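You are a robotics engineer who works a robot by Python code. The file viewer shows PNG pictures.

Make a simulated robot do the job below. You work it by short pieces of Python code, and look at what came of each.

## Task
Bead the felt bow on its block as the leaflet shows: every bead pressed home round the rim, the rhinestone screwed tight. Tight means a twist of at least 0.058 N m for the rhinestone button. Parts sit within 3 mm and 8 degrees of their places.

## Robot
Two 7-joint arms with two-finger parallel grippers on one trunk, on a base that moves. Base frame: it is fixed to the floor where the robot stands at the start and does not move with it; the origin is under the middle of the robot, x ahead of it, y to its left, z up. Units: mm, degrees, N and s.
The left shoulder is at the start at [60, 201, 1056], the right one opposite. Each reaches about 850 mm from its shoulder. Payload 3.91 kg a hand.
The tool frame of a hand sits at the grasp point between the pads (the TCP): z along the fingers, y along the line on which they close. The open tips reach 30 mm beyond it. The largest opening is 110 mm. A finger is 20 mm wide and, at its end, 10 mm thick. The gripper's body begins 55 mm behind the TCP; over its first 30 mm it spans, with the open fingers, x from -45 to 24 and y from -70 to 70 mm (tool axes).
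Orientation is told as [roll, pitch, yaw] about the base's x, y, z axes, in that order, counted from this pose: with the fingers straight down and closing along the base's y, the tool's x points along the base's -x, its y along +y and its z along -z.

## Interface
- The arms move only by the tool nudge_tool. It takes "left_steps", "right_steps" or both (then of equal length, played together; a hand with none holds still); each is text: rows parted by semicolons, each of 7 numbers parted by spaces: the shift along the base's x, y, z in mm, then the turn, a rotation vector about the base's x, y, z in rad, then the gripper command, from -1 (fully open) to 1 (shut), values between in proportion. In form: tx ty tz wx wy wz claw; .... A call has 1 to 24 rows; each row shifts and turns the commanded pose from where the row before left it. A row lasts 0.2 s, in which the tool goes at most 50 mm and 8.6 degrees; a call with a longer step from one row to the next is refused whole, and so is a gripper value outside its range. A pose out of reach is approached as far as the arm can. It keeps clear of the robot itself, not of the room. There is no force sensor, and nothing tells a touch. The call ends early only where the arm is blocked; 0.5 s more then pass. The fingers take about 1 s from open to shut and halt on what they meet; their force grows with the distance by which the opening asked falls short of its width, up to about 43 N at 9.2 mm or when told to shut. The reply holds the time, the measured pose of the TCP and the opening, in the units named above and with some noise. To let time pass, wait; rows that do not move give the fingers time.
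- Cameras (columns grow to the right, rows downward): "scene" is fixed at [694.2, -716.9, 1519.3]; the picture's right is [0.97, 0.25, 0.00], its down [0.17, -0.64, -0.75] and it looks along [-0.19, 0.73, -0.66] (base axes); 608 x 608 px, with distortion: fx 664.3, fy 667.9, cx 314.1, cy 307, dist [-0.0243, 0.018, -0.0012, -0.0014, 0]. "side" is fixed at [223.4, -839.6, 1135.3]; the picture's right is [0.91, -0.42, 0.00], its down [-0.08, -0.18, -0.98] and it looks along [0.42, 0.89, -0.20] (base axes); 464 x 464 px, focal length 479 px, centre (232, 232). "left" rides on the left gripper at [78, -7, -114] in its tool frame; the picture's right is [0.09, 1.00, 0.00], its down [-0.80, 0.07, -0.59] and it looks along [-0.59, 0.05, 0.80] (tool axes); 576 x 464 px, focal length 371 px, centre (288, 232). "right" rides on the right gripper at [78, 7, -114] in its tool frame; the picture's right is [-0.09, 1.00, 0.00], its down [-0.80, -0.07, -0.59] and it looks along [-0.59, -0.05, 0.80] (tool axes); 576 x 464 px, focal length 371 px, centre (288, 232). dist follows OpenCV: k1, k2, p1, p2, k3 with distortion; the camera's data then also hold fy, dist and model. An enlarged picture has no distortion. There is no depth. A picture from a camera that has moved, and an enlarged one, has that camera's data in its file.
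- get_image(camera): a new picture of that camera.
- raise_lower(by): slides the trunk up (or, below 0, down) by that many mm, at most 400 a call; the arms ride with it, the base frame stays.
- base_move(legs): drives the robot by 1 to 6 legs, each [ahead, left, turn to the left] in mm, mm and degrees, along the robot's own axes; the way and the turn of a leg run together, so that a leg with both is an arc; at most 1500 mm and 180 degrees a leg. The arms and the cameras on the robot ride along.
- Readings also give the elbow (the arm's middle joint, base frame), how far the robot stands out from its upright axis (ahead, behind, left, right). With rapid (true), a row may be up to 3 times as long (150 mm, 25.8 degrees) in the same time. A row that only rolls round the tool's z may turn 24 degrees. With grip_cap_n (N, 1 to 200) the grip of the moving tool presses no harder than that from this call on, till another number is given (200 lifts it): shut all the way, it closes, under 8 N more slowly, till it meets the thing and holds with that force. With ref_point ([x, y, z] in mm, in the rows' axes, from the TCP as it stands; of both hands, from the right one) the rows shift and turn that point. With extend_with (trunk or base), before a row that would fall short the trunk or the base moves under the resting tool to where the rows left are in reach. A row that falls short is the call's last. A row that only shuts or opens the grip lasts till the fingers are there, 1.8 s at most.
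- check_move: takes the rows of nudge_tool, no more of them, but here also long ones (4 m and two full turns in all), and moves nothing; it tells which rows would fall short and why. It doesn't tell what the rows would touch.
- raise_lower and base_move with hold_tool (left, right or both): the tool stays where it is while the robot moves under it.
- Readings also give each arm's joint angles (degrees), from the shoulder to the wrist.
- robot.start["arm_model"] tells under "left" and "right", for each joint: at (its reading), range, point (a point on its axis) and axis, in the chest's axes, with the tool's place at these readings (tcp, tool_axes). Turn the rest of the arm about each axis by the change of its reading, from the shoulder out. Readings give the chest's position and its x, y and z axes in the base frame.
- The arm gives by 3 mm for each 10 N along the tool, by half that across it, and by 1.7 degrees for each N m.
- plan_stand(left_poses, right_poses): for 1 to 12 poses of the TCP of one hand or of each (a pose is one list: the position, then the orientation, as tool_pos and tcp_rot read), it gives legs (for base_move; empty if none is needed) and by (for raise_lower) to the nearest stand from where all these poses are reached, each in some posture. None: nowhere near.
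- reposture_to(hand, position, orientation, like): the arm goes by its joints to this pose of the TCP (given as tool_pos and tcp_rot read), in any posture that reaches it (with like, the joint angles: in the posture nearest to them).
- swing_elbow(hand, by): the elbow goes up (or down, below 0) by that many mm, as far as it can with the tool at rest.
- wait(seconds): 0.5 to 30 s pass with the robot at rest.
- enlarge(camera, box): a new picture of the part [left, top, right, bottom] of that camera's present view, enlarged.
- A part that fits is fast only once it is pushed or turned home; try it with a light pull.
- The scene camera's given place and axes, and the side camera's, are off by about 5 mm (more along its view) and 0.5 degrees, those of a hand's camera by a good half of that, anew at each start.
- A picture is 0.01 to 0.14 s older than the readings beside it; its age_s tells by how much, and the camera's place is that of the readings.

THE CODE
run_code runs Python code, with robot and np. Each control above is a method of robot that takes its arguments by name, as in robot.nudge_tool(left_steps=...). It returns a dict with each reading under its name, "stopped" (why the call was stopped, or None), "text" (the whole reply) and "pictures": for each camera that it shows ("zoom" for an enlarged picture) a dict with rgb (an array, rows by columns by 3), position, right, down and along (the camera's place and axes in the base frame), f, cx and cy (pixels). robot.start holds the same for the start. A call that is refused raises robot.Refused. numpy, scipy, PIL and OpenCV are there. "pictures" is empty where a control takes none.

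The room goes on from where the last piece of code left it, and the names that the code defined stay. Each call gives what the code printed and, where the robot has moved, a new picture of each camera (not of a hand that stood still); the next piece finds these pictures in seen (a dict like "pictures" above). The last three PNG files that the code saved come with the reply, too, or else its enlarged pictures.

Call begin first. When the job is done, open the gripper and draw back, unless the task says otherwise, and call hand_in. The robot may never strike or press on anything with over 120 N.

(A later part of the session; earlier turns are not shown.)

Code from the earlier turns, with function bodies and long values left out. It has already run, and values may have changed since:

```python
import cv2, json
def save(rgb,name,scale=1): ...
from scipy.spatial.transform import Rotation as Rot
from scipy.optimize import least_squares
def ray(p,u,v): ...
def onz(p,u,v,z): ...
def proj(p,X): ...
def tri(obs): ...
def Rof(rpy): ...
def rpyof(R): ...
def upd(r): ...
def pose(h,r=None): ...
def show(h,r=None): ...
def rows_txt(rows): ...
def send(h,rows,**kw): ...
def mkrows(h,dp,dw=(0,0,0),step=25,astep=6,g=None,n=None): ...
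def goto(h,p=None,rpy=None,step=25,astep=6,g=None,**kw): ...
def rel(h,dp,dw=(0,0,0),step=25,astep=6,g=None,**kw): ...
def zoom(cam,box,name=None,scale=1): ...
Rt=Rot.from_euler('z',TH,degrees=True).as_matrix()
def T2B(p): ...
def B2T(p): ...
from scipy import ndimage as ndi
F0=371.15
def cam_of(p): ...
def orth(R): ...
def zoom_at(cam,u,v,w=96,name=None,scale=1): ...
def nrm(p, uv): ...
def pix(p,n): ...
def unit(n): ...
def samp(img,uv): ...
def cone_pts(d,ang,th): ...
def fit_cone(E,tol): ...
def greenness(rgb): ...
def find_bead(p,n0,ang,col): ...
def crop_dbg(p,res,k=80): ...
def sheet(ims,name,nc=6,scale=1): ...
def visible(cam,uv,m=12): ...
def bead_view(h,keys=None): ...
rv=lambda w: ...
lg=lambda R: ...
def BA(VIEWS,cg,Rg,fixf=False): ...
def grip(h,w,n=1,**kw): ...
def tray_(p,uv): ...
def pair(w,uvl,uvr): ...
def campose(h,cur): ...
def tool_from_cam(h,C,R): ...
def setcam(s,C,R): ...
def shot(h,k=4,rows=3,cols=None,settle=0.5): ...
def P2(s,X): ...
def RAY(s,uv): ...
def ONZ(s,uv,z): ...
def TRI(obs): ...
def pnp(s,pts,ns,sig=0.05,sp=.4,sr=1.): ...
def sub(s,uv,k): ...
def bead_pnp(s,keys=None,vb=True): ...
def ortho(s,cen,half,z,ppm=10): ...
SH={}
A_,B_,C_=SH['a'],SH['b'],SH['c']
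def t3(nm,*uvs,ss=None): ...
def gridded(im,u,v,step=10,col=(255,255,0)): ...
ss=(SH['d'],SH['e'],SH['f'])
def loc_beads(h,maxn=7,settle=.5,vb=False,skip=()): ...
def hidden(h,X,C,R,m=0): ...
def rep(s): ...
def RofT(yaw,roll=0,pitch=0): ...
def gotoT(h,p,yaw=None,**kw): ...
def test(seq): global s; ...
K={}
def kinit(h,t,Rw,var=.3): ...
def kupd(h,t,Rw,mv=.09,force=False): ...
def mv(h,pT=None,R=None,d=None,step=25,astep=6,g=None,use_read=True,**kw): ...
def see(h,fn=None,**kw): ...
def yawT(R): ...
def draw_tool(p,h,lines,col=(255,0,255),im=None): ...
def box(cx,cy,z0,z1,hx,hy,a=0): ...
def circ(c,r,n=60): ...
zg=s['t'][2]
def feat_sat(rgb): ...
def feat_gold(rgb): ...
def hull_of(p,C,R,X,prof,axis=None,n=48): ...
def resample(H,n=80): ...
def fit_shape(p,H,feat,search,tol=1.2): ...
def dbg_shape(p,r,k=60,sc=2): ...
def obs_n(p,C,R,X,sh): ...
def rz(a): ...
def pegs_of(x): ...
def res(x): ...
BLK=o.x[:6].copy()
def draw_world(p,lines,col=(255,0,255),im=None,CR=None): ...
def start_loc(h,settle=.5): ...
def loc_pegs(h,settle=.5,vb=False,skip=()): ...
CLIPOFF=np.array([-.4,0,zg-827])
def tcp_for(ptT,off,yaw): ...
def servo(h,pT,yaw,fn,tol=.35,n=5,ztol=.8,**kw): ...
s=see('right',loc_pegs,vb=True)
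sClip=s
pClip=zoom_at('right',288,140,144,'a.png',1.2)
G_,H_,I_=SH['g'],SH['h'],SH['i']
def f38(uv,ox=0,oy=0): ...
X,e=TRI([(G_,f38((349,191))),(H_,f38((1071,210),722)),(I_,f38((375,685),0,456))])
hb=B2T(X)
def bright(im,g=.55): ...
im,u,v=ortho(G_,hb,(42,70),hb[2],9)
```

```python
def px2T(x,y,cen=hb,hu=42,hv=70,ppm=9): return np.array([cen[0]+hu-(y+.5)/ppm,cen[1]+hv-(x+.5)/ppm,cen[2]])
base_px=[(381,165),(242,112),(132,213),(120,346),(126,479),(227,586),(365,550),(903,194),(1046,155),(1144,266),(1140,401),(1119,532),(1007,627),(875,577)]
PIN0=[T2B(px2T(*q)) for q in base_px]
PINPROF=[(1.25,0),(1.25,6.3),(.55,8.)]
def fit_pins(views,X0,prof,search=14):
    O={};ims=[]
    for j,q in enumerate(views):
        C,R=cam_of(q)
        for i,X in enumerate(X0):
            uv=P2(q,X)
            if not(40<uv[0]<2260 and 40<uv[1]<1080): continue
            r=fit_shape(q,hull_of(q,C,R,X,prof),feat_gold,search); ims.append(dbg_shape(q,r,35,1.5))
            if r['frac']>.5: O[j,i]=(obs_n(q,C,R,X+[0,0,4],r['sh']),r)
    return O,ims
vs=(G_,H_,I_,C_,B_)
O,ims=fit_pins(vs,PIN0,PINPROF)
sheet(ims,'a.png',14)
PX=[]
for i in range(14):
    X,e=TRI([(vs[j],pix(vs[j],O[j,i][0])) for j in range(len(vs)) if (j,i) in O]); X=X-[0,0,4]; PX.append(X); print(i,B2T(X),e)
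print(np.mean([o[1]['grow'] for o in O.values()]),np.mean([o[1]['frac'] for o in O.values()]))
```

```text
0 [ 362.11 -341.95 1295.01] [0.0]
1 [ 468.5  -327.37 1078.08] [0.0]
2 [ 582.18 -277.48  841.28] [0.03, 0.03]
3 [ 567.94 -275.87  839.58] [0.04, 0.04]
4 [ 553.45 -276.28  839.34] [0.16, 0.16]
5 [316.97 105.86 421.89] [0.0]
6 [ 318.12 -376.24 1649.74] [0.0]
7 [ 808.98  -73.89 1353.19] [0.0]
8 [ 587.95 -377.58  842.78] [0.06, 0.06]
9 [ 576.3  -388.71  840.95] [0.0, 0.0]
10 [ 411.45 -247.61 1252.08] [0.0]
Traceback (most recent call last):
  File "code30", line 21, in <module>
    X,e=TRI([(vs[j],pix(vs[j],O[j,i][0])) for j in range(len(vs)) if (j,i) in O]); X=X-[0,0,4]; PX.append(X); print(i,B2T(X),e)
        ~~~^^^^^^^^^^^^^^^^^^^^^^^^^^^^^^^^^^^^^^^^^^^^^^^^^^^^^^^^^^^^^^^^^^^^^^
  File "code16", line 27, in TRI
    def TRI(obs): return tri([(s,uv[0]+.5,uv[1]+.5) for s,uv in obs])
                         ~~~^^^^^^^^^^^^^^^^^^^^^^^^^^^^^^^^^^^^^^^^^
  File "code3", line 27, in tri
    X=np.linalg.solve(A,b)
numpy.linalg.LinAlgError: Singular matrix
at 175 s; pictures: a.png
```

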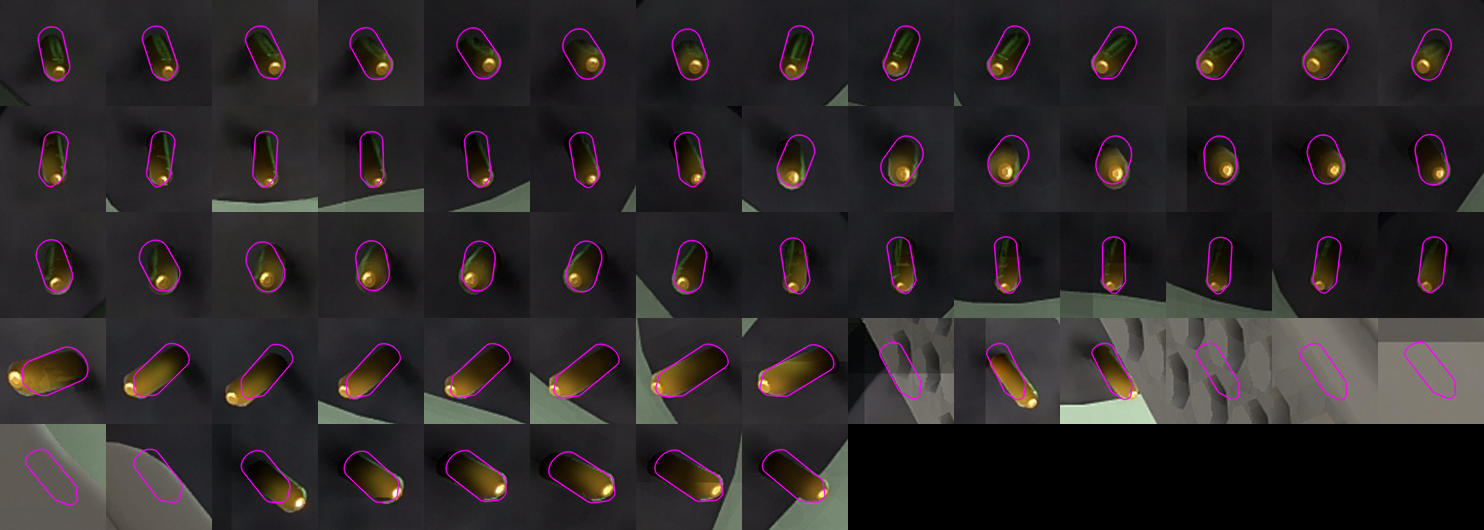

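```python
def find_tip(p,c,ppm,search):
    """bright round tip near pixel c; ppm = px per mm there"""
    k=int(search+2.2*ppm); l,t=int(round(c[0]))-k,int(round(c[1]))-k
    rgb=cv2.getRectSubPix(np.ascontiguousarray(p['rgb']),(2*k+1,2*k+1),(l+k,t+k)).astype(np.float32)
    I=rgb[...,0]-0.8*np.clip(rgb[...,1]-rgb[...,0],0,None)*3
    rr=np.hypot(*np.mgrid[-int(1.3*ppm):int(1.3*ppm)+1,-int(1.3*ppm):int(1.3*ppm)+1])/ppm
    a=(rr<.6).astype(np.float32); b=((rr>.75)&(rr<1.1)).astype(np.float32)
    sc=cv2.filter2D(I,-1,a/a.sum()-.8*b/b.sum())
    Y,X=np.mgrid[:2*k+1,:2*k+1]; s2=np.where(np.hypot(X+l-c[0],Y+t-c[1])<=search,sc,-1e3)
    iy,ix=np.unravel_index(s2.argmax(),s2.shape)
    w=np.clip(sc-.75*sc[iy,ix],0,None)*(np.hypot(X-ix,Y-iy)<.6*ppm)
    if w.sum()<=0: return np.array(c),0.
    return np.array([(w*X).sum()/w.sum()+l,(w*Y).sum()/w.sum()+t]),float(sc[iy,ix])
def dbg_pt(p,q,k=25,sc=2):
    l,t=int(q[0])-k,int(q[1])-k
    im=cv2.resize(cv2.getRectSubPix(np.ascontiguousarray(p['rgb']),(2*k+1,2*k+1),(l+k,t+k)),None,fx=sc,fy=sc,interpolation=cv2.INTER_CUBIC)
    x,y=np.round((q-[l,t]+.5)*sc-.5).astype(int); cv2.drawMarker(im,(x,y),(0,0,255),cv2.MARKER_CROSS,9,1); return im
TIP0=[X+[0,0,9] for X in PIN0]
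for it,srch in enumerate((2.5,1.)):
    O={};ims=[]
    for j,q in enumerate(vs):
        C,R=cam_of(q)
        for i,X in enumerate(TIP0):
            uv=P2(q,X)
            if not(40<uv[0]<2260 and 20<uv[1]<1080) or hidden('right',X,C,R,2): continue
            ppm=q['f']/((X-C)@R[:,2]); t,sc_=find_tip(q,uv,ppm,srch*ppm); ims.append(dbg_pt(q,t))
            if sc_>25: O[j,i]=t
    out=[TRI([(vs[j],O[j,i]) for j in range(len(vs)) if (j,i) in O]) for i in range(14)]; TIP0=[o[0] for o in out]
for i,o in enumerate(out): print(i,B2T(o[0]),o[1])
sheet(ims,'a.png',14)
TT=np.array([B2T(x) for x in TIP0]); cen=TT.mean(0); u_,s_,vt=np.linalg.svd(TT-cen); print(cen,vt,s_)
```

```text
0 [ 586.31 -304.91  850.1 ] [0.03, 0.1, 0.08, 0.04]
1 [ 591.8  -289.83  850.77] [0.06, 0.12, 0.03, 0.04]
2 [ 581.48 -277.54  849.35] [0.04, 0.1, 0.07]
3 [ 567.46 -275.79  847.47] [0.04, 0.08, 0.08]
4 [ 553.33 -276.07  845.56] [0.05, 0.11, 0.08]
5 [ 541.8  -287.22  844.12] [0.04, 0.09, 0.06]
6 [ 545.63 -302.79  844.79] [0.03, 0.08, 0.06]
7 [ 583.35 -361.84  850.03] [0.03, 0.12, 0.04, 0.05]
8 [ 587.24 -377.44  850.51] [0.07, 0.14, 0.1, 0.02, 0.03]
9 [ 575.69 -388.59  849.02] [0.08, 0.14, 0.08, 0.01, 0.05]
10 [ 561.56 -388.84  847.12] [0.07, 0.12, 0.1, 0.01, 0.02]
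11 [ 547.54 -387.1   845.3 ] [0.08, 0.12, 0.09, 0.04, 0.01]
12 [ 537.24 -374.83  843.84] [0.04, 0.13, 0.09, 0.01]
13 [ 542.69 -359.73  844.58] [0.05, 0.17, 0.09, 0.03, 0.01]
[ 564.51 -332.32  847.33] [[-0.05 -1.   -0.  ]
 [-0.99  0.05 -0.13]
 [-0.13  0.    0.99]] [172.39  71.05   0.15]
at 175 s; pictures: a.png
```

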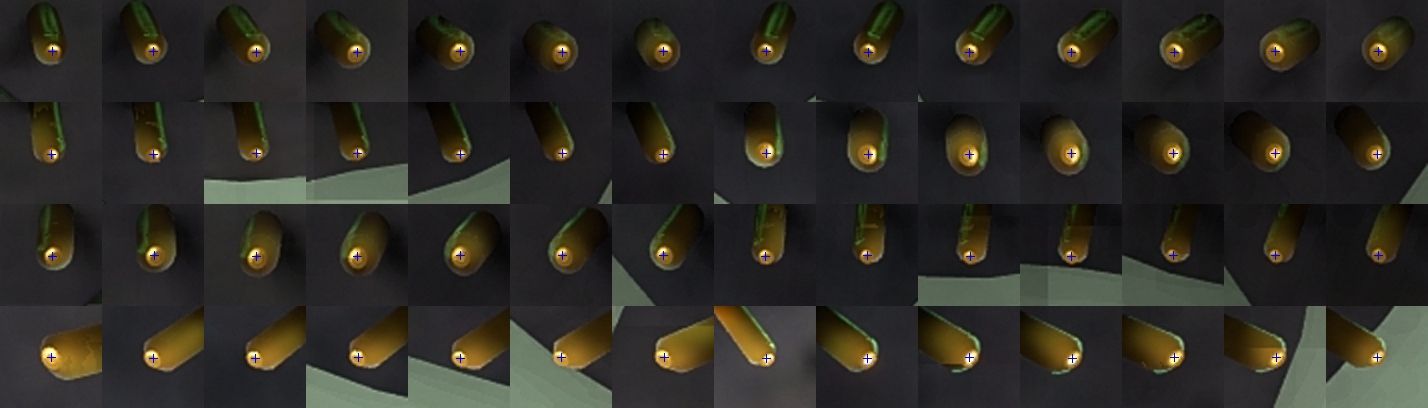

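```python
n=vt[2]*np.sign(vt[2][2]); ey=vt[0]*np.sign(vt[0][1]); ex=np.cross(ey,n); RB=np.stack([ex,ey,n],1)  # bow axes in table axes
OB_=cen-8*n   # top face at hole
loc=(TT-OB_)@RB; print(loc); print(Rot.from_matrix(RB).as_euler('xyz',degrees=True),OB_)
sym=np.abs(loc[:,:2]); 
g=[[0,6,7,13],[1,5,8,12],[2,4,9,11],[3,10]]
PINL=loc.copy()
for gg in g:
    m=sym[gg].mean(0); 
    for i in gg: PINL[i]=[np.sign(loc[i,0])*m[0]*(len(gg)>2),np.sign(loc[i,1])*m[1],8.]
print(PINL)
Rg_=Rt@RB@Rof([0,0,90])
tcp=OB_+n*(30-6.3)
grip('right',40,1)
mv('right',tcp+n*50,0); mv('right',tcp+n*50,Rg_); s=see('right',vb=True); rep(s)
mv('right',tcp+n*18,Rg_,step=8); s=see('right',vb=True); rep(s); print('err',B2T(s['t'])-(tcp+n*18), np.degrees(lg(s['Rw']@Rg_.T)))
def loc_tips(h,TIPS,settle=.5,vb=False,skip=(),s=None,search=2.5,sp=.4,sr=1.,extra=None):
    s=s or start_loc(h,settle); C,R=s['prior']; pts=[];ns=[];used=[];s['dbg']=[]; Z=[]
    for i,X in TIPS.items():
        Xc=R.T@(X-C); uv=Xc[:2]/Xc[2]*F0+[288,232]
        if i in skip or not(10<uv[0]<566 and 10<uv[1]<268) or hidden(h,X,C,R,2): continue
        n_=Xc[:2]/Xc[2]; p=None
        for q in Z:
            c=pix(q,n_)
            if 60<c[0]<516 and 60<c[1]<404: p=q
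        if p is None: p=zoom_at(h,*uv); Z.append(p)
        ppm=p['f']/Xc[2]; t,sc_=find_tip(p,pix(p,n_),ppm,search*ppm); s['dbg'].append(dbg_pt(p,t,30,1.5))
        if sc_>25: pts.append(X); ns.append(nrm(p,t)); used.append(i)
    if extra:
        for k_,X,n_ in extra(s): pts.append(X); ns.append(n_); used.append(k_)
    s['pts'],s['ns']=pts,ns
    if pts:
        x,e=pnp(s,pts,ns,sig=.1,sp=sp,sr=sr)
        if vb: print('  pnp',used,x,'err',np.abs(e).max().round(3))
        s['err']=np.abs(e).max()
    s['used']=used; s['t'],s['Rw']=tool_from_cam(h,*cam_of(s)); return s
TIPB=dict(enumerate(TIP0))
s=loc_tips('right',TIPB,vb=True); print('err',B2T(s['t'])-(tcp+n*18), np.degrees(lg(s['Rw']@Rg_.T)))
save(s['rgb'],'a.png',1.5)
```

```text
[[ 20.52  28.52   7.99]
 [ 25.26  43.86   8.  ]
 [ 14.22  55.59   7.99]
 [  0.    56.61   7.99]
 [-14.23  55.59   7.95]
 [-25.25  43.85   7.99]
 [-20.55  28.51   8.09]
 [ 20.54 -28.49   8.08]
 [ 25.26 -43.86   7.99]
 [ 14.22 -55.6    7.98]
 [ -0.01 -56.6    7.96]
 [-14.22 -55.59   8.  ]
 [-25.24 -43.88   7.96]
 [-20.54 -28.52   8.03]]
[ 0.16 -7.56 -3.01] [ 565.56 -332.35  839.4 ]
[[ 20.54  28.51   8.  ]
 [ 25.25  43.86   8.  ]
 [ 14.22  55.59   8.  ]
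 [  0.    56.6    8.  ]
 [-14.22  55.59   8.  ]
 [-25.25  43.86   8.  ]
 [-20.54  28.51   8.  ]
 [ 20.54 -28.51   8.  ]
 [ 25.25 -43.86   8.  ]
 [ 14.22 -55.59   8.  ]
 [ -0.   -56.6    8.  ]
 [-14.22 -55.59   8.  ]
 [-25.25 -43.86   8.  ]
 [-20.54 -28.51   8.  ]]
  pnp ['k5', 'w5'] [-0.05  0.1   0.57 -0.   -1.65  1.15] err 0.038
  tool T [ 556.31 -331.89  913.49] rpy [-7.39 -0.21 87.11]
  tool T [ 560.21 -332.06  880.85] rpy [-7.27 -0.26 87.02]
err [0.13 0.13 0.12] [0.05 0.3  0.01]
  pnp [0, 1, 7, 8, 9, 10, 11, 12, 13] [-0.3   0.38  0.25  0.83  0.07 -0.54] err 0.105
err [-0.02  0.64  0.43] [ 0.1   0.31 -0.02]
at 187 s; pictures: scene, right, side, a.png
```

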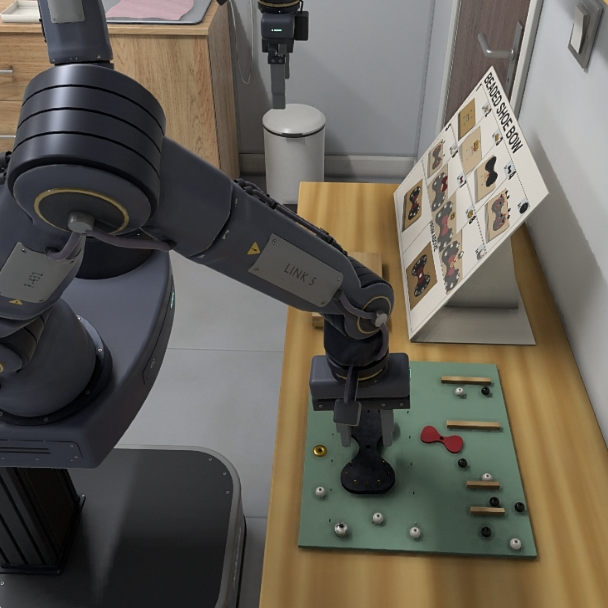

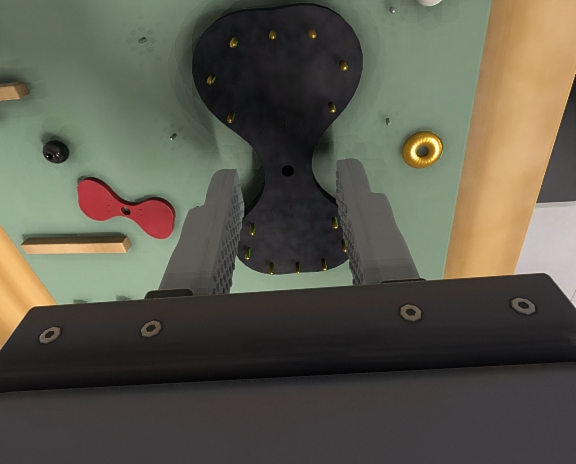

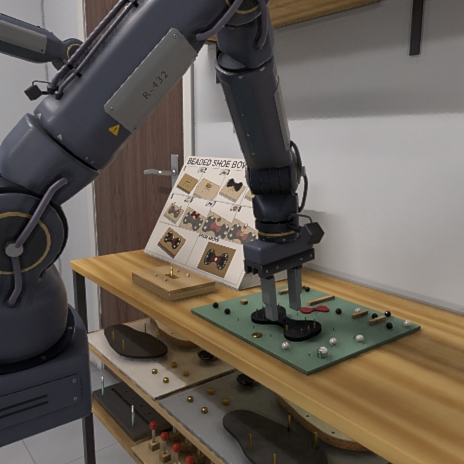

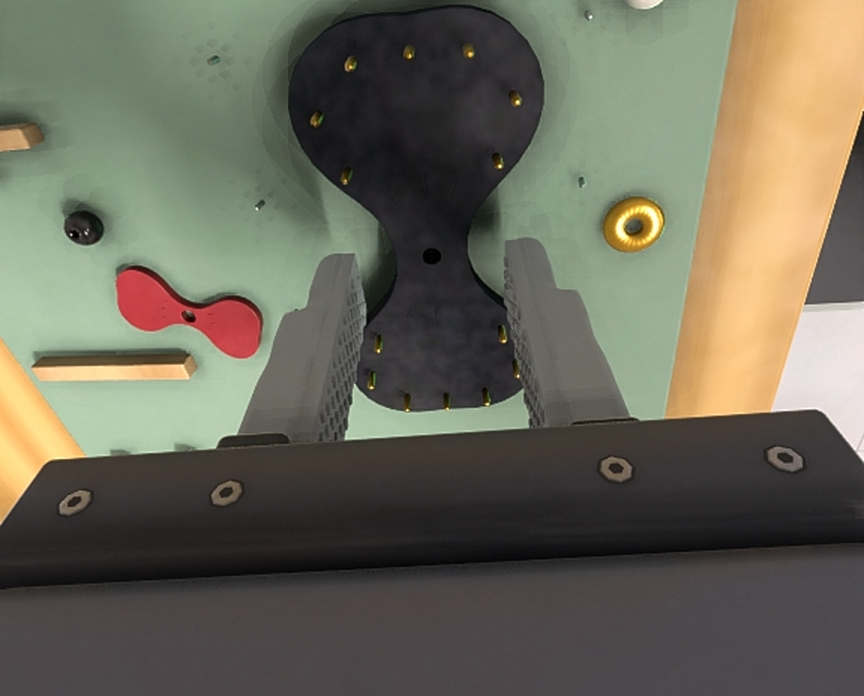

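```python
kupd('right',s['t'],s['Rw'],.05,force=True)
mv('right',tcp,Rg_,step=5)
s=see('right',lambda h,**k: loc_tips(h,TIPB,**k),vb=True); print('err',B2T(s['t'])-tcp)
def obj_in_tool(h,L,t0,R0_,settle=.5,vb=True,search=3):
    """pose of an object with tip landmarks L (own frame) in the tool frame; start guess t0,R0_"""
    s=start_loc(h,settle); t,Rw=tool_from_cam(h,*s['prior']); Ro=Rw@R0_; to=t+Rw@t0
    s=loc_tips(h,{i:to+Ro@x for i,x in enumerate(L)},s=s,vb=vb,search=search,sp=5,sr=50)
    return s['Rw'].T@(to-s['t']),s['Rw'].T@Ro,s
tb=s['Rw'].T@(T2B(OB_)-s['t']); Rb=s['Rw'].T@Rt@RB; print(tb,Rb)
grip('right',30,2,grip_cap_n=25); grip('right',0,1); upd(robot.wait(seconds=1)); show('right')
tb,Rb,s1=obj_in_tool('right',PINL,tb,Rb); Rnom=Rof([0,0,90]).T; print(tb,np.degrees(lg(Rb@Rnom.T)))
mv('right',d=(0,0,10),step=3); mv('right',d=(0,0,40),step=10); show('right')
tb,Rb,s1=obj_in_tool('right',PINL,tb,Rb); print(tb,np.degrees(lg(Rb@Rnom.T)))
sheet(s1['dbg'],'a.png',14)
```

```text
pnp [0, 7, 8, 9, 10, 11, 12, 13] [-0.46 -0.55 -0.51  0.44  0.25  0.97] err 0.209
err [0.15 0.06 0.34]
[ 0.08  0.23 24.01] [[-0. -1. -0.]
 [-1.  0. -0.]
 [ 0.  0. -1.]]
right t 191.8 [623.3, -197.9, 863.4] [-7.9, 0.0, 99.9] w 26.6 stopped: None
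  pnp [7, 8, 9, 10, 11, 12, 13] [-1.21 -0.91 -0.42  2.57 -9.42  1.94] err 0.27
[-0.44  0.   23.95] [-0.65  0.1   0.08]
right t 194.6 [622.8, -198.4, 914.0] [-8.0, 0.0, 99.9] w 26.3 stopped: None
  pnp [7, 8, 9, 10, 11, 12, 13] [-0.23 -1.55 -1.04 13.93 -2.77  0.87] err 1.164
[-0.15  0.14 24.11] [-0.94  0.86  0.03]
at 195 s; pictures: scene, right, side, a.png
```

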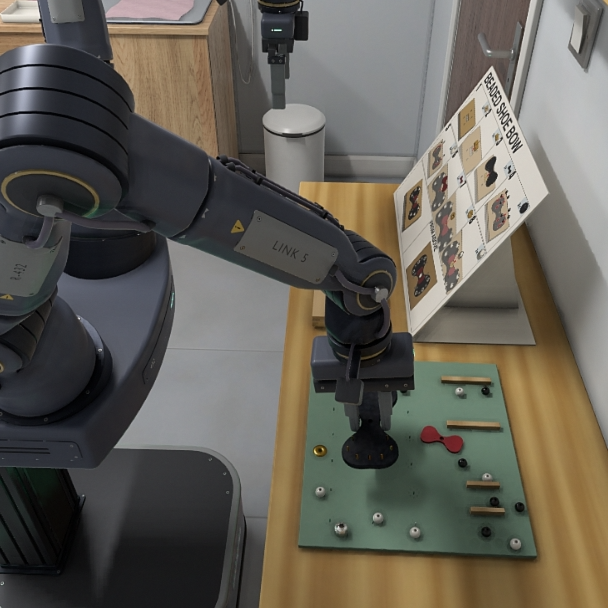

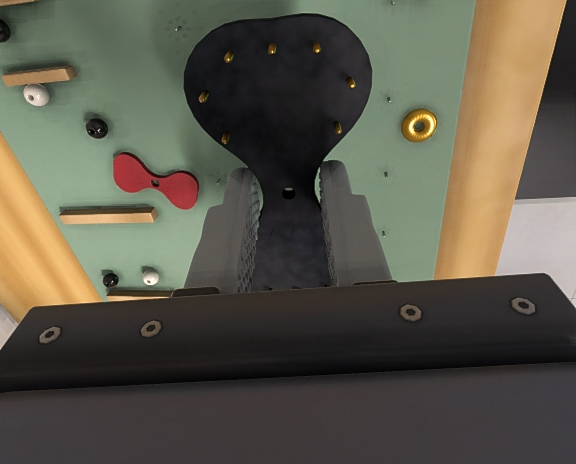

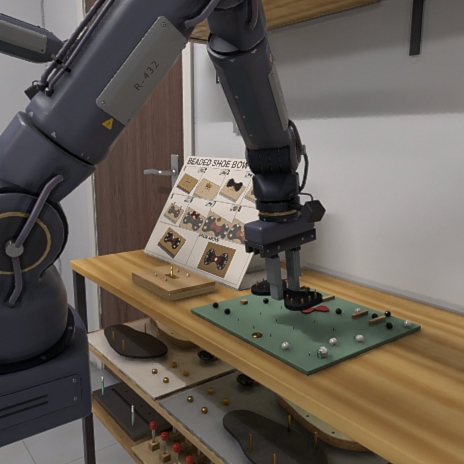

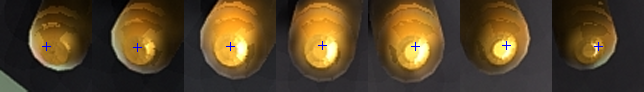

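```python
def inblk(X): return rz(-BLK[3])@(B2T(X)-BLK[:3])
def fromblk(q): return T2B(BLK[:3]+rz(BLK[3])@np.array(q,float))
for q,uv in [(ss[0],(131,7)),(ss[1],(472,502)),(ss[1],(809,433)),(ss[2],(328,467)),(ss[2],(652,539)),(ss[0],(340,421)),(ss[0],(830,396))]:
    print(inblk(ONZ(q,np.array(uv)*2+.5,843.1)))
print('stud tip',inblk(ONZ(dict(pClip,**{k:sClip[k] for k in('position','right','down','along')}),(359.5/1.2,434.5/1.2),863.85)))
STUDB=np.array([BLK[0]+.25,BLK[1]+.15])
BOWOFF=np.array([-.3,.05,32.])
yb=BLK[3]+90
mv('right',[560,-330,945],yb,step=12)
mv('right',tcp_for([*STUDB,915],BOWOFF,yb),yb,step=25)
mv('right',tcp_for([*STUDB,880],BOWOFF,yb),yb,step=8); s=see('right',lambda h:loc_pegs(h,skip=(0,1,2,3))); rep(s)
mv('right',tcp_for([*STUDB,868],BOWOFF,yb),yb,step=5); s=see('right',lambda h:loc_pegs(h,skip=(0,1,2,3))); rep(s)
sh=shot('right',settle=0); save(sh['rgb'][:1200],'a.png',.6)
zoom('side',[135,235,215,315],'b.png',1.5);
```

```text
[-53.88 -84.42  -0.31]
[54.7  84.65 -0.31]
[-54.73  84.08  -0.31]
[-54.5  -84.71  -0.31]
[ 55.   -84.73  -0.31]
[ 54.76 -65.65  -0.31]
[55.18 81.58 -0.31]
stud tip [ 0.28  0.33 20.44]
  tool T [544.52  -9.04 911.96] rpy [-0.24  0.09 88.18]
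  tool T [544.12  -9.42 899.3 ] rpy [-0.2   0.09 88.17]
at 203 s; pictures: scene, right, side, a.png, b.png
```

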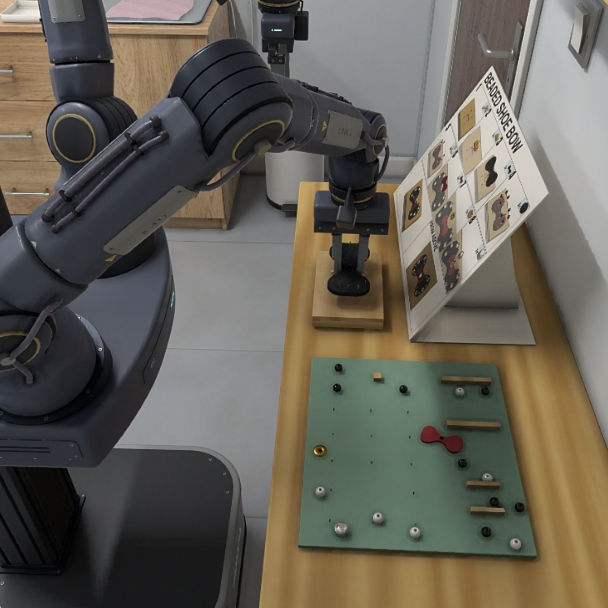

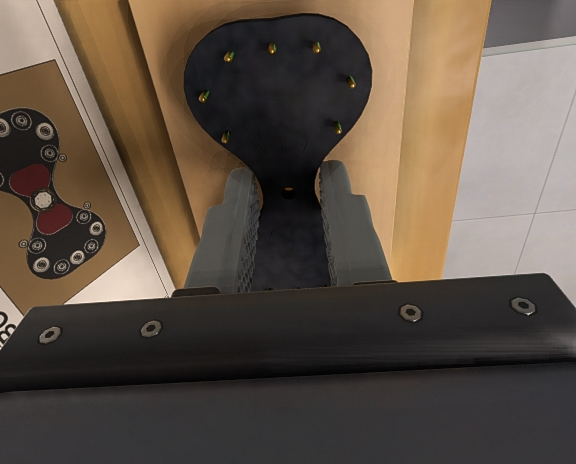

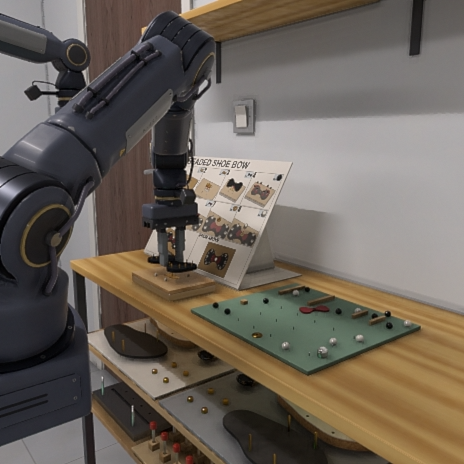

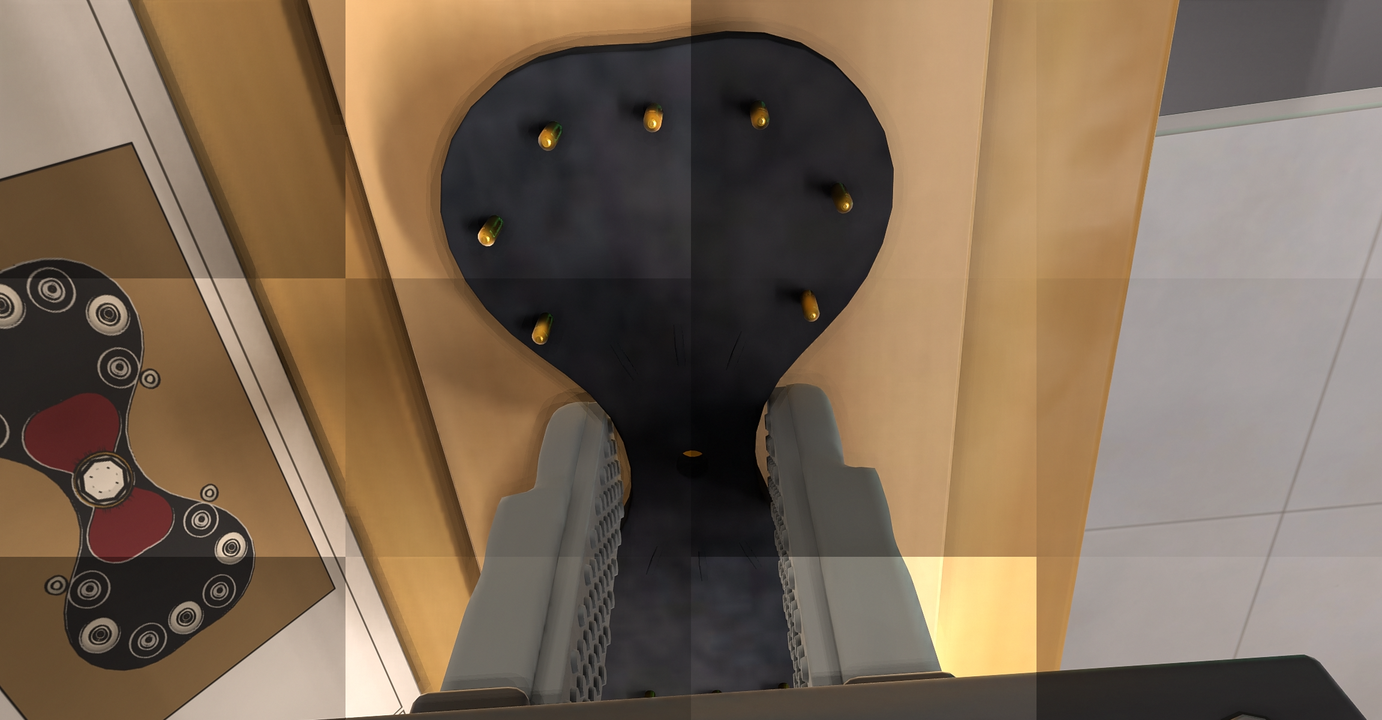

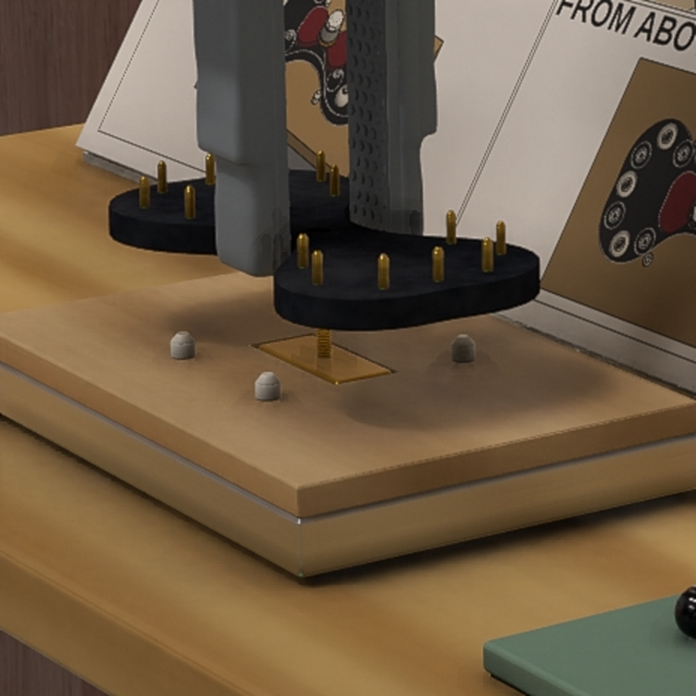

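```python
noland=lambda h:loc_pegs(h,skip=(0,1,2,3))
for z in (870,867,865.5):
    tg=tcp_for([*STUDB,z],BOWOFF,yb); mv('right',tg,yb,step=3); s=see('right',noland); print(B2T(s['t'])-tg,B2T(K['right']['p'])-tg)
ims=[]
for z in (862,858):
    tg=tcp_for([*STUDB,z],BOWOFF,yb); mv('right',tg,yb,step=1); s=noland('right'); e=B2T(s['t'])-tg; print(z,e)
    ims.append(bright(zoom_at('right',288,190,96)['rgb']))
    if e[2]>1.3: break
sheet(ims,'a.png',2)
```

```text
[-0.64 -0.16  0.55] [-0.19 -0.05  0.16]
[-0.73 -1.07  0.42] [-0.17 -0.25  0.1 ]
[ 1.21 -0.86 -1.03] [ 0.24 -0.17 -0.2 ]
862 [-0.21  0.88  0.27]
858 [-0.82 -0.34  0.54]
at 210 s; pictures: scene, right, side, a.png
```

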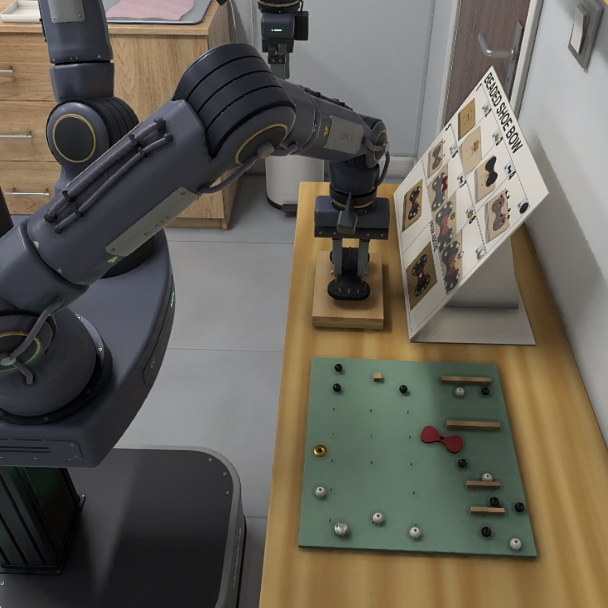

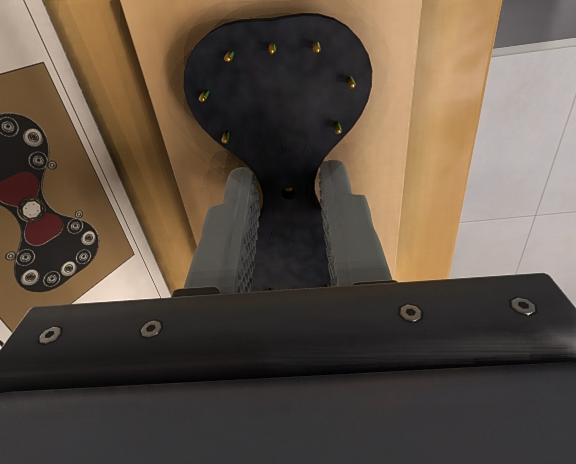

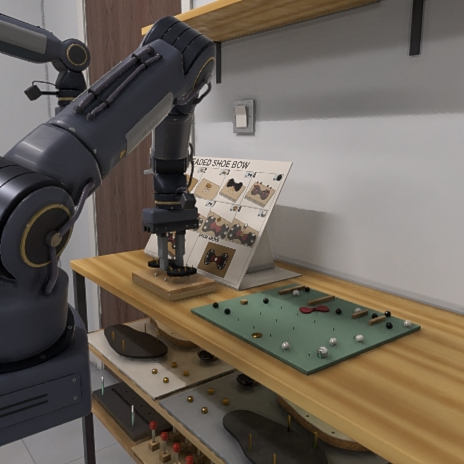

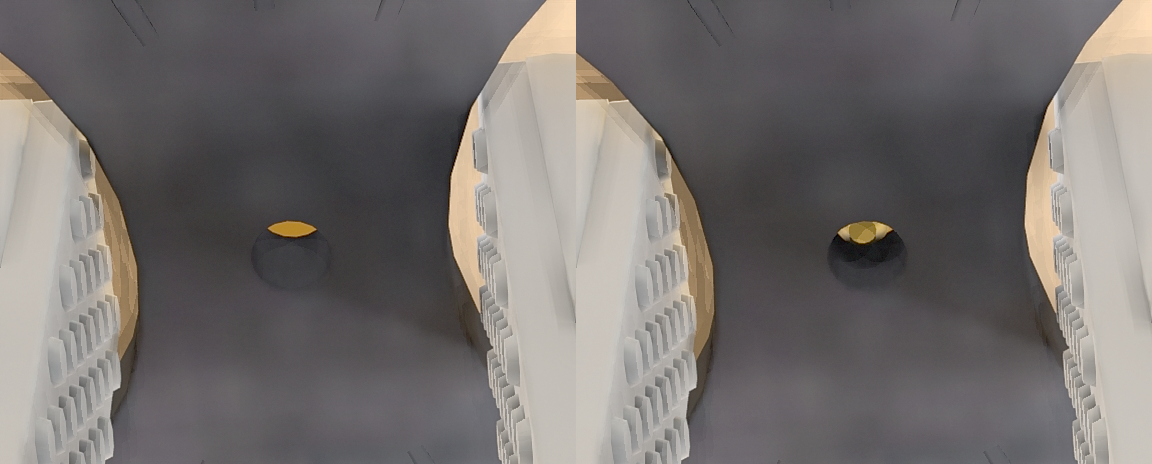

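```python
for z in (852,848,845,843,841.5):
    tg=tcp_for([*STUDB,z],BOWOFF,yb); mv('right',tg,yb,step=1.5); s=loc_pegs('right',vb=True); e=B2T(s['t'])-tg; print(z,e)
    if e[2]>1.4: break
tb,Rb,s1=obj_in_tool('right',PINL,tb,Rb); print(tb,np.degrees(lg(Rb@Rnom.T)))
zoom_at('right',288,150,200,'a.png',1.5); zoom('side',[135,235,215,315],'b.png',1.5);
```

```text
852 [-0.92 -1.14  0.18]
848 [-0.29 -0.62  0.28]
845 [-0.34 -1.17  0.44]
843 [-0.09  0.07  0.88]
841.5 [ 0.41 -0.57  2.28]
  pnp [7, 8, 9, 10, 11, 12, 13] [ -2.05   3.37   0.73 -25.43 -15.57  -3.43] err 2.502
[-0.26  0.44 22.75] [-1.53 -0.74 -0.18]
at 216 s; pictures: scene, right, side, a.png, b.png
```

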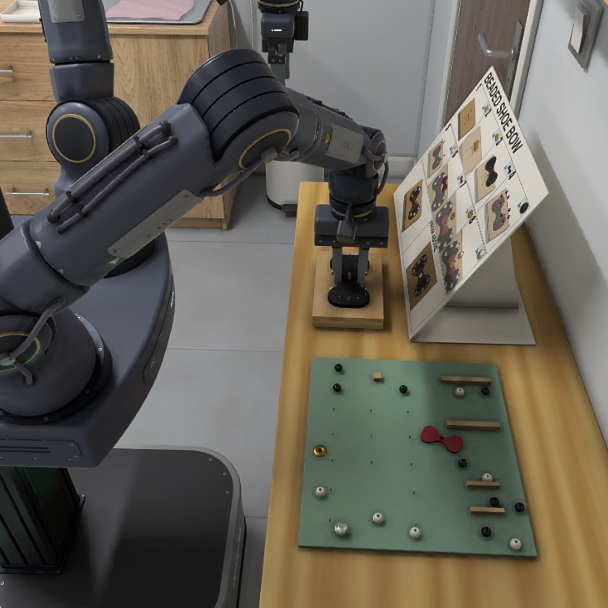

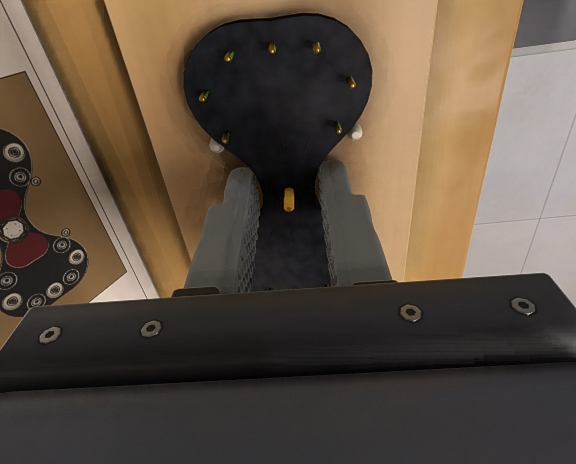

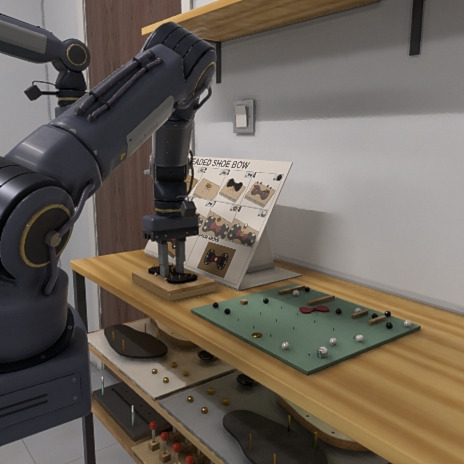

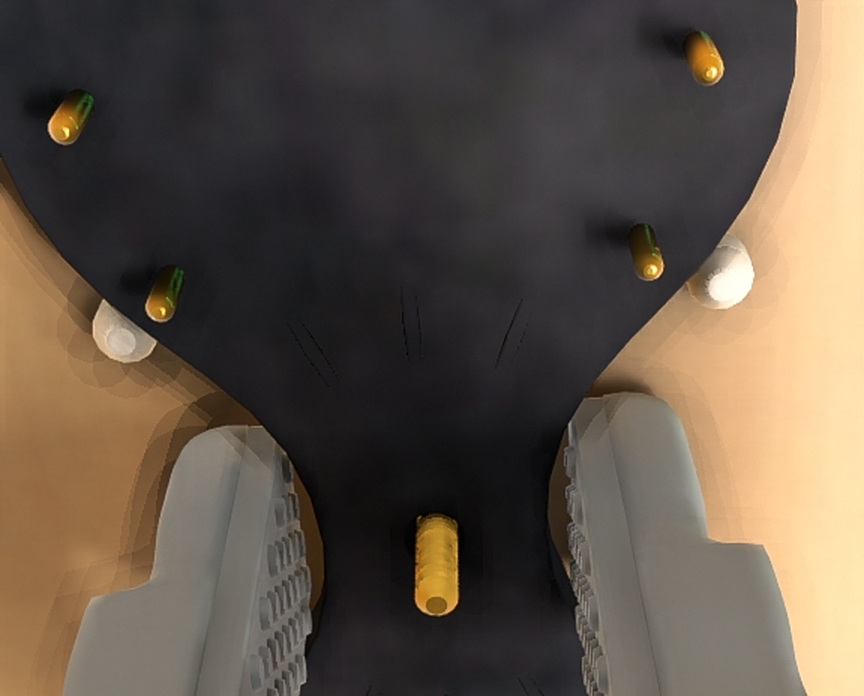

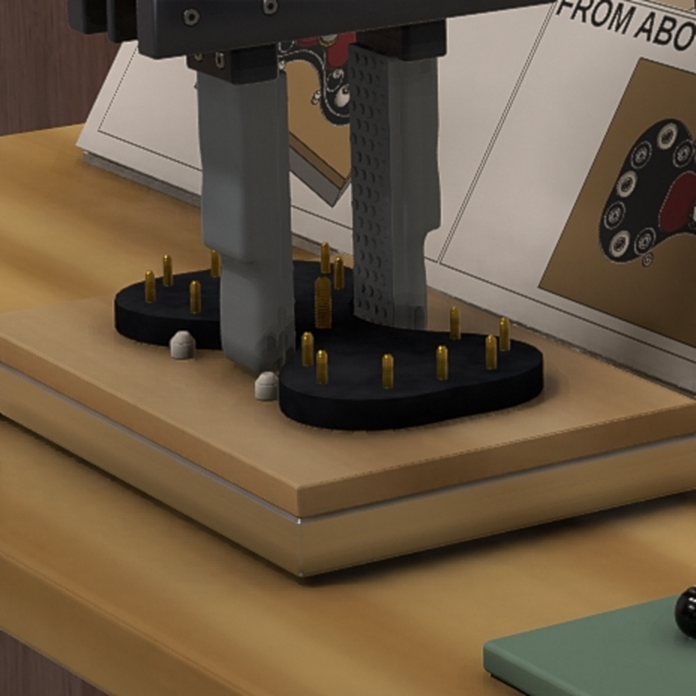

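```python
mv('right',d=(0,0,1.8),step=1); grip('right',40,2); upd(robot.wait(seconds=.5)); mv('right',d=(0,0,45),step=8); grip('right',110,1)
for nm,pos,yaw in [('j',(545,-5,925),88),('k',(555,-8,925),0),('l',(545,-11,925),-90)]:
    mv('right',pos,yaw); SH[nm]=shot('right')
sheet([cv2.resize(SH[n]['rgb'][:1200,200:2100],None,fx=.38,fy=.38,interpolation=cv2.INTER_AREA) for n in 'jkl'],'b.png',2)
vs=[SH[n] for n in 'jkl']
TIP1=[fromblk(x+[.2,0,7.7]) for x in PINL]
ims=[]
for q in vs:
    for X in TIP1: ims.append(dbg_pt(q,P2(q,X),25,2))
sheet(ims,'a.png',14)
```

```text
at 230 s; pictures: scene, right, side, b.png, a.png
```

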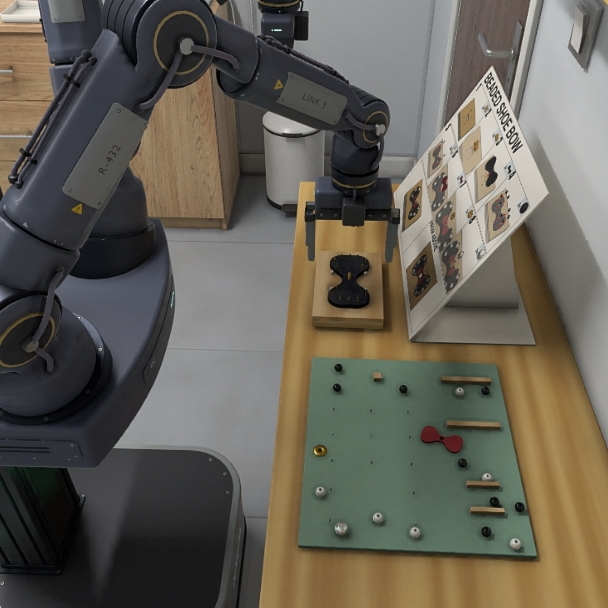

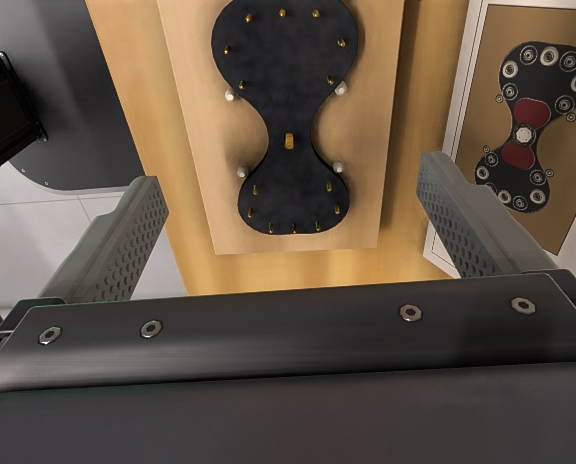

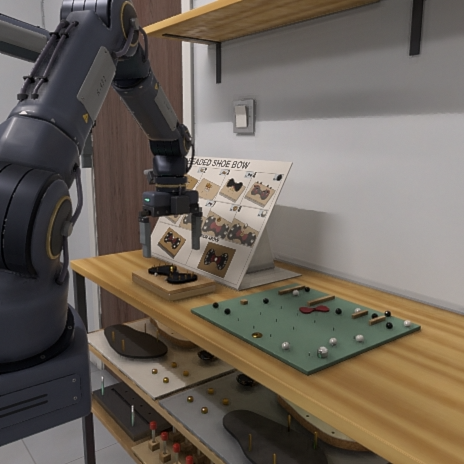

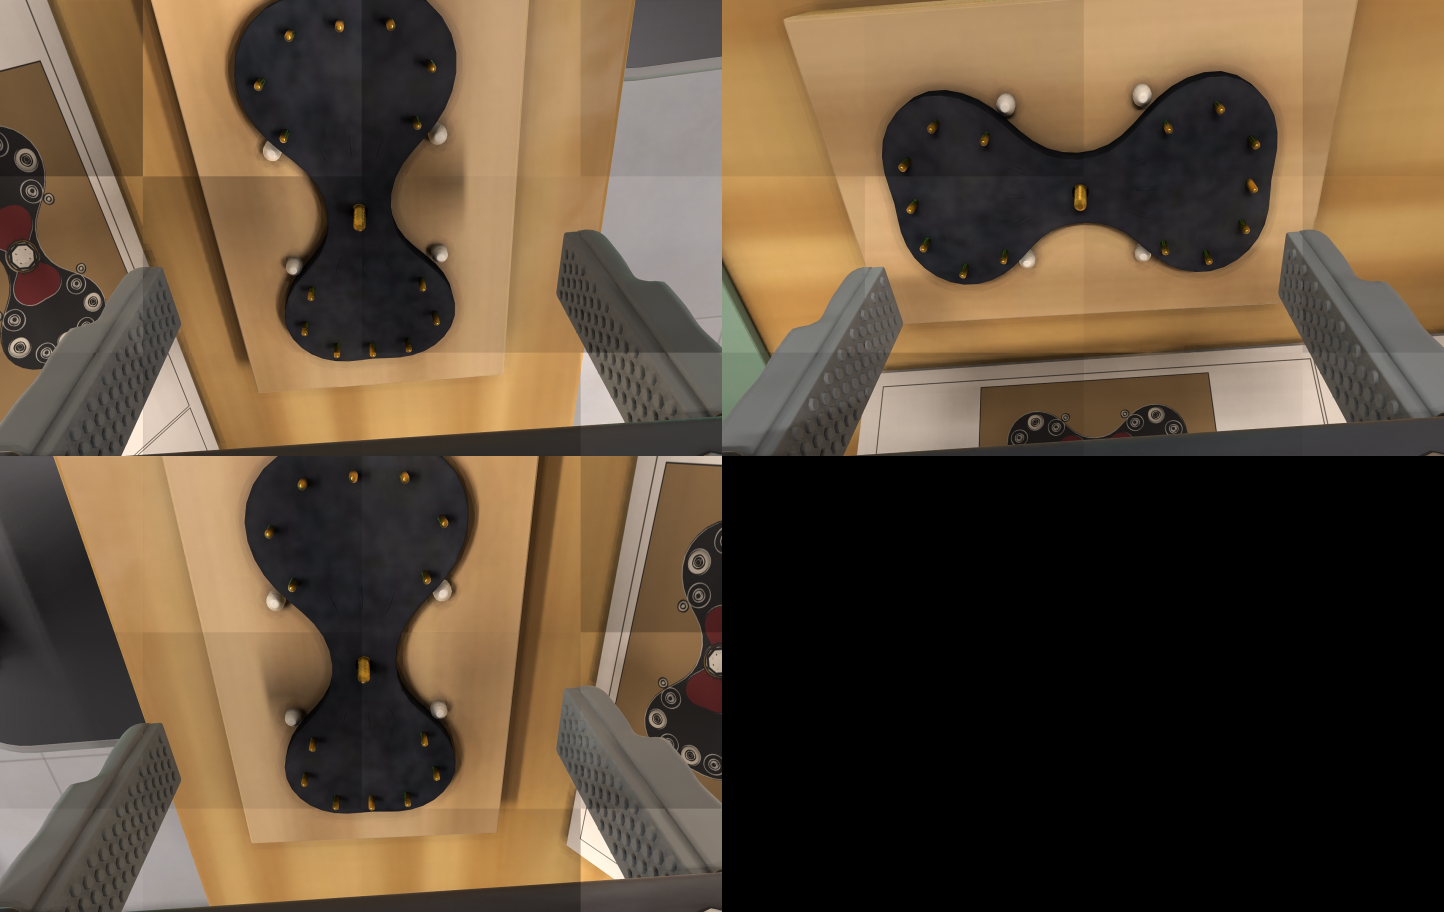

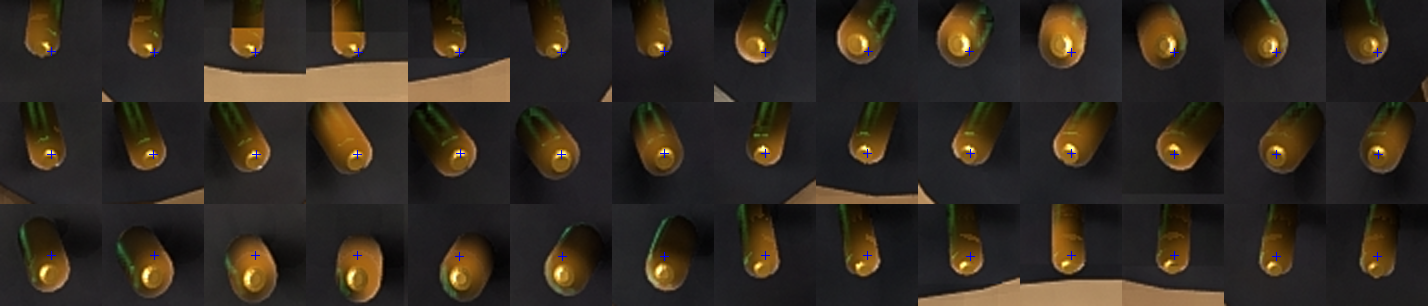

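```python
PINPROF=[(1.3,-8),(1.3,-1.6),(.5,0.)]   # relative to the tip
def fit_pin(p,C,R,X,search_mm=1.8,prof=None):
    prof=prof or PINPROF
    H=hull_of(p,C,R,X,prof); Xc=R.T@(X-C); ppm=p['f']/Xc[2]; tip=pix(p,Xc[:2]/Xc[2]); Xb=R.T@(X-[0,0,8]-C); base=pix(p,Xb[:2]/Xb[2])
    k=int((6+search_mm)*ppm); l,t=int(tip[0])-k,int(tip[1])-k
    rgb=cv2.getRectSubPix(np.ascontiguousarray(p['rgb']),(2*k+1,2*k+1),(l+k,t+k)).astype(np.float32)
    I=np.maximum(rgb[...,0],rgb[...,1]); bg=np.percentile(I,35)
    Fm=ndi.gaussian_filter(np.clip((I-bg)/(.7*bg+6),-.1,1),.8)
    q,nn=resample(H-[l,t],100); ax=base-tip; L=np.linalg.norm(ax); along=(q+[l,t]-tip)@ax/L
    keep=along<max(.55*L,.9*ppm); q,nn=q[keep],nn[keep]
    S_=int(search_mm*ppm); ds=np.arange(-S_,S_+1); DX,DY=np.meshgrid(ds,ds); D=np.stack([DX,DY],-1).astype(float); m=max(2,.17*ppm)
    dd=samp(Fm,q[None,None]+D[:,:,None]-m*nn)-samp(Fm,q[None,None]+D[:,:,None]+m*nn)
    gold=ndi.gaussian_filter(np.clip((rgb[...,0]-rgb[...,2])/(rgb[...,0]+10),0,.6),.4*ppm)
    sc=dd.mean(-1)+.3*samp(gold,tip-[l,t]+D); j=np.unravel_index(sc.argmax(),sc.shape); sh=D[j].copy()
    for w in (4,2.5):
        rs=np.linspace(-w,w,33); pr=samp(Fm,(q+sh)[:,None]+nn[:,None]*rs[None,:,None]); G=-np.gradient(pr,axis=1)
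        e=rs[G.argmax(1)]; wt=np.clip(G.max(1)/(np.percentile(G.max(1),70)+1e-6),0,1)**2
        A=np.c_[nn,np.ones(len(nn))]; ww=wt.copy()
        for _ in range(8):
            x=np.linalg.solve((A.T*ww)@A+np.diag([1e-3,1e-3,2]),(A.T*ww)@e); r_=e-A@x; ww=wt/(1+r_**2)**2
        sh=sh+x[:2]
    return dict(sh=sh,grow=x[2]/ppm,score=float(dd.mean(-1)[j]),frac=float(np.mean((np.abs(r_)<1.2)&(wt>.15))),H=H+sh,n=nrm(p,tip+sh))
ims=[];O={}
for j,q in enumerate(vs):
    C,R=cam_of(q)
    for i,X in enumerate(TIP1):
        r=fit_pin(q,C,R,X); ims.append(dbg_shape(q,r,25,2)); O[j,i]=r
sheet(ims,'a.png',14)
print(np.array([[O[j,i][k] for i in range(14)] for k in('grow','score','frac') for j in range(3)]))
def solve_bow(vs,O,x0,pegobs=True):
    PO=[]
    for j,q in enumerate(vs):
        C,R=cam_of(q)
    def tips(x): return [fromblk(np.array(x[:3])+rz(x[3])@(p-[0,0,8])) for p in PINL]
    def res(x):
        G=tips(x); out=[]; D=x[4:].reshape(-1,6)
        for (j,i),r in O.items():
            if r['frac']<.6: continue
            C,R=vs[j]['prior']; Xc=(rv(D[j,3:]/1000)@R).T@(G[i]-C-D[j,:3]); out+=list((Xc[:2]/Xc[2]-r['n'])*F0/.1)
        return np.r_[out,(D[:,:3]/.4).ravel(),(D[:,3:]/1.).ravel()]
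    o=least_squares(res,np.r_[x0,np.zeros(6*len(vs))],loss='soft_l1'); e=o.fun[:-6*len(vs)]*.1
    print(o.x[:4],'rms px',e.std().round(3),np.abs(e).max().round(2)); print(o.x[4:].reshape(-1,6)); return o.x,tips(o.x)
xb,TIP2=solve_bow(vs,O,[0,0,15.7,0])
```

```text
[[-0.03 -0.03 -0.01  0.02 -0.02 -0.04 -0.03 -0.05 -0.05 -0.05 -0.02 -0.04 -0.07 -0.05]
 [-0.05 -0.05 -0.05 -0.05 -0.05 -0.06 -0.06 -0.06 -0.05 -0.03 -0.05 -0.05 -0.09 -0.07]
 [-0.08 -0.08 -0.07 -0.05 -0.08 -0.07 -0.05 -0.02 -0.01 -0.04  0.03 -0.05 -0.04 -0.02]
 [ 0.85  0.9   0.87  0.76  0.79  0.76  0.72  0.99  1.03  1.04  1.03  1.    0.81  0.99]
 [ 0.88  0.96  0.78  0.89  0.95  0.92  0.96  0.84  0.96  0.91  1.01  1.03  0.97  0.94]
 [ 0.92  0.85  0.93  0.93  0.98  0.92  0.94  0.88  0.97  0.89  0.89  0.84  0.78  0.75]
 [ 0.91  1.    0.92  0.9   0.79  0.83  0.92  0.98  1.    1.    1.    1.    0.98  1.  ]
 [ 0.96  1.    0.92  1.    0.96  1.    1.    0.85  0.94  0.98  1.    1.    1.    1.  ]
 [ 0.98  0.9   1.    0.93  1.    1.    1.    0.96  0.96  0.9   0.94  1.    0.96  1.  ]]
[ 0.44 -0.38 16.58 -0.12] rms px 0.046 0.14
[[-0.34 -0.1  -0.06  0.6   0.31 -0.68]
 [ 0.07 -0.3  -0.03 -0.17 -0.44  0.86]
 [ 0.21  0.62  0.09  0.11 -0.23  0.04]]
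at 230 s; pictures: a.png
```

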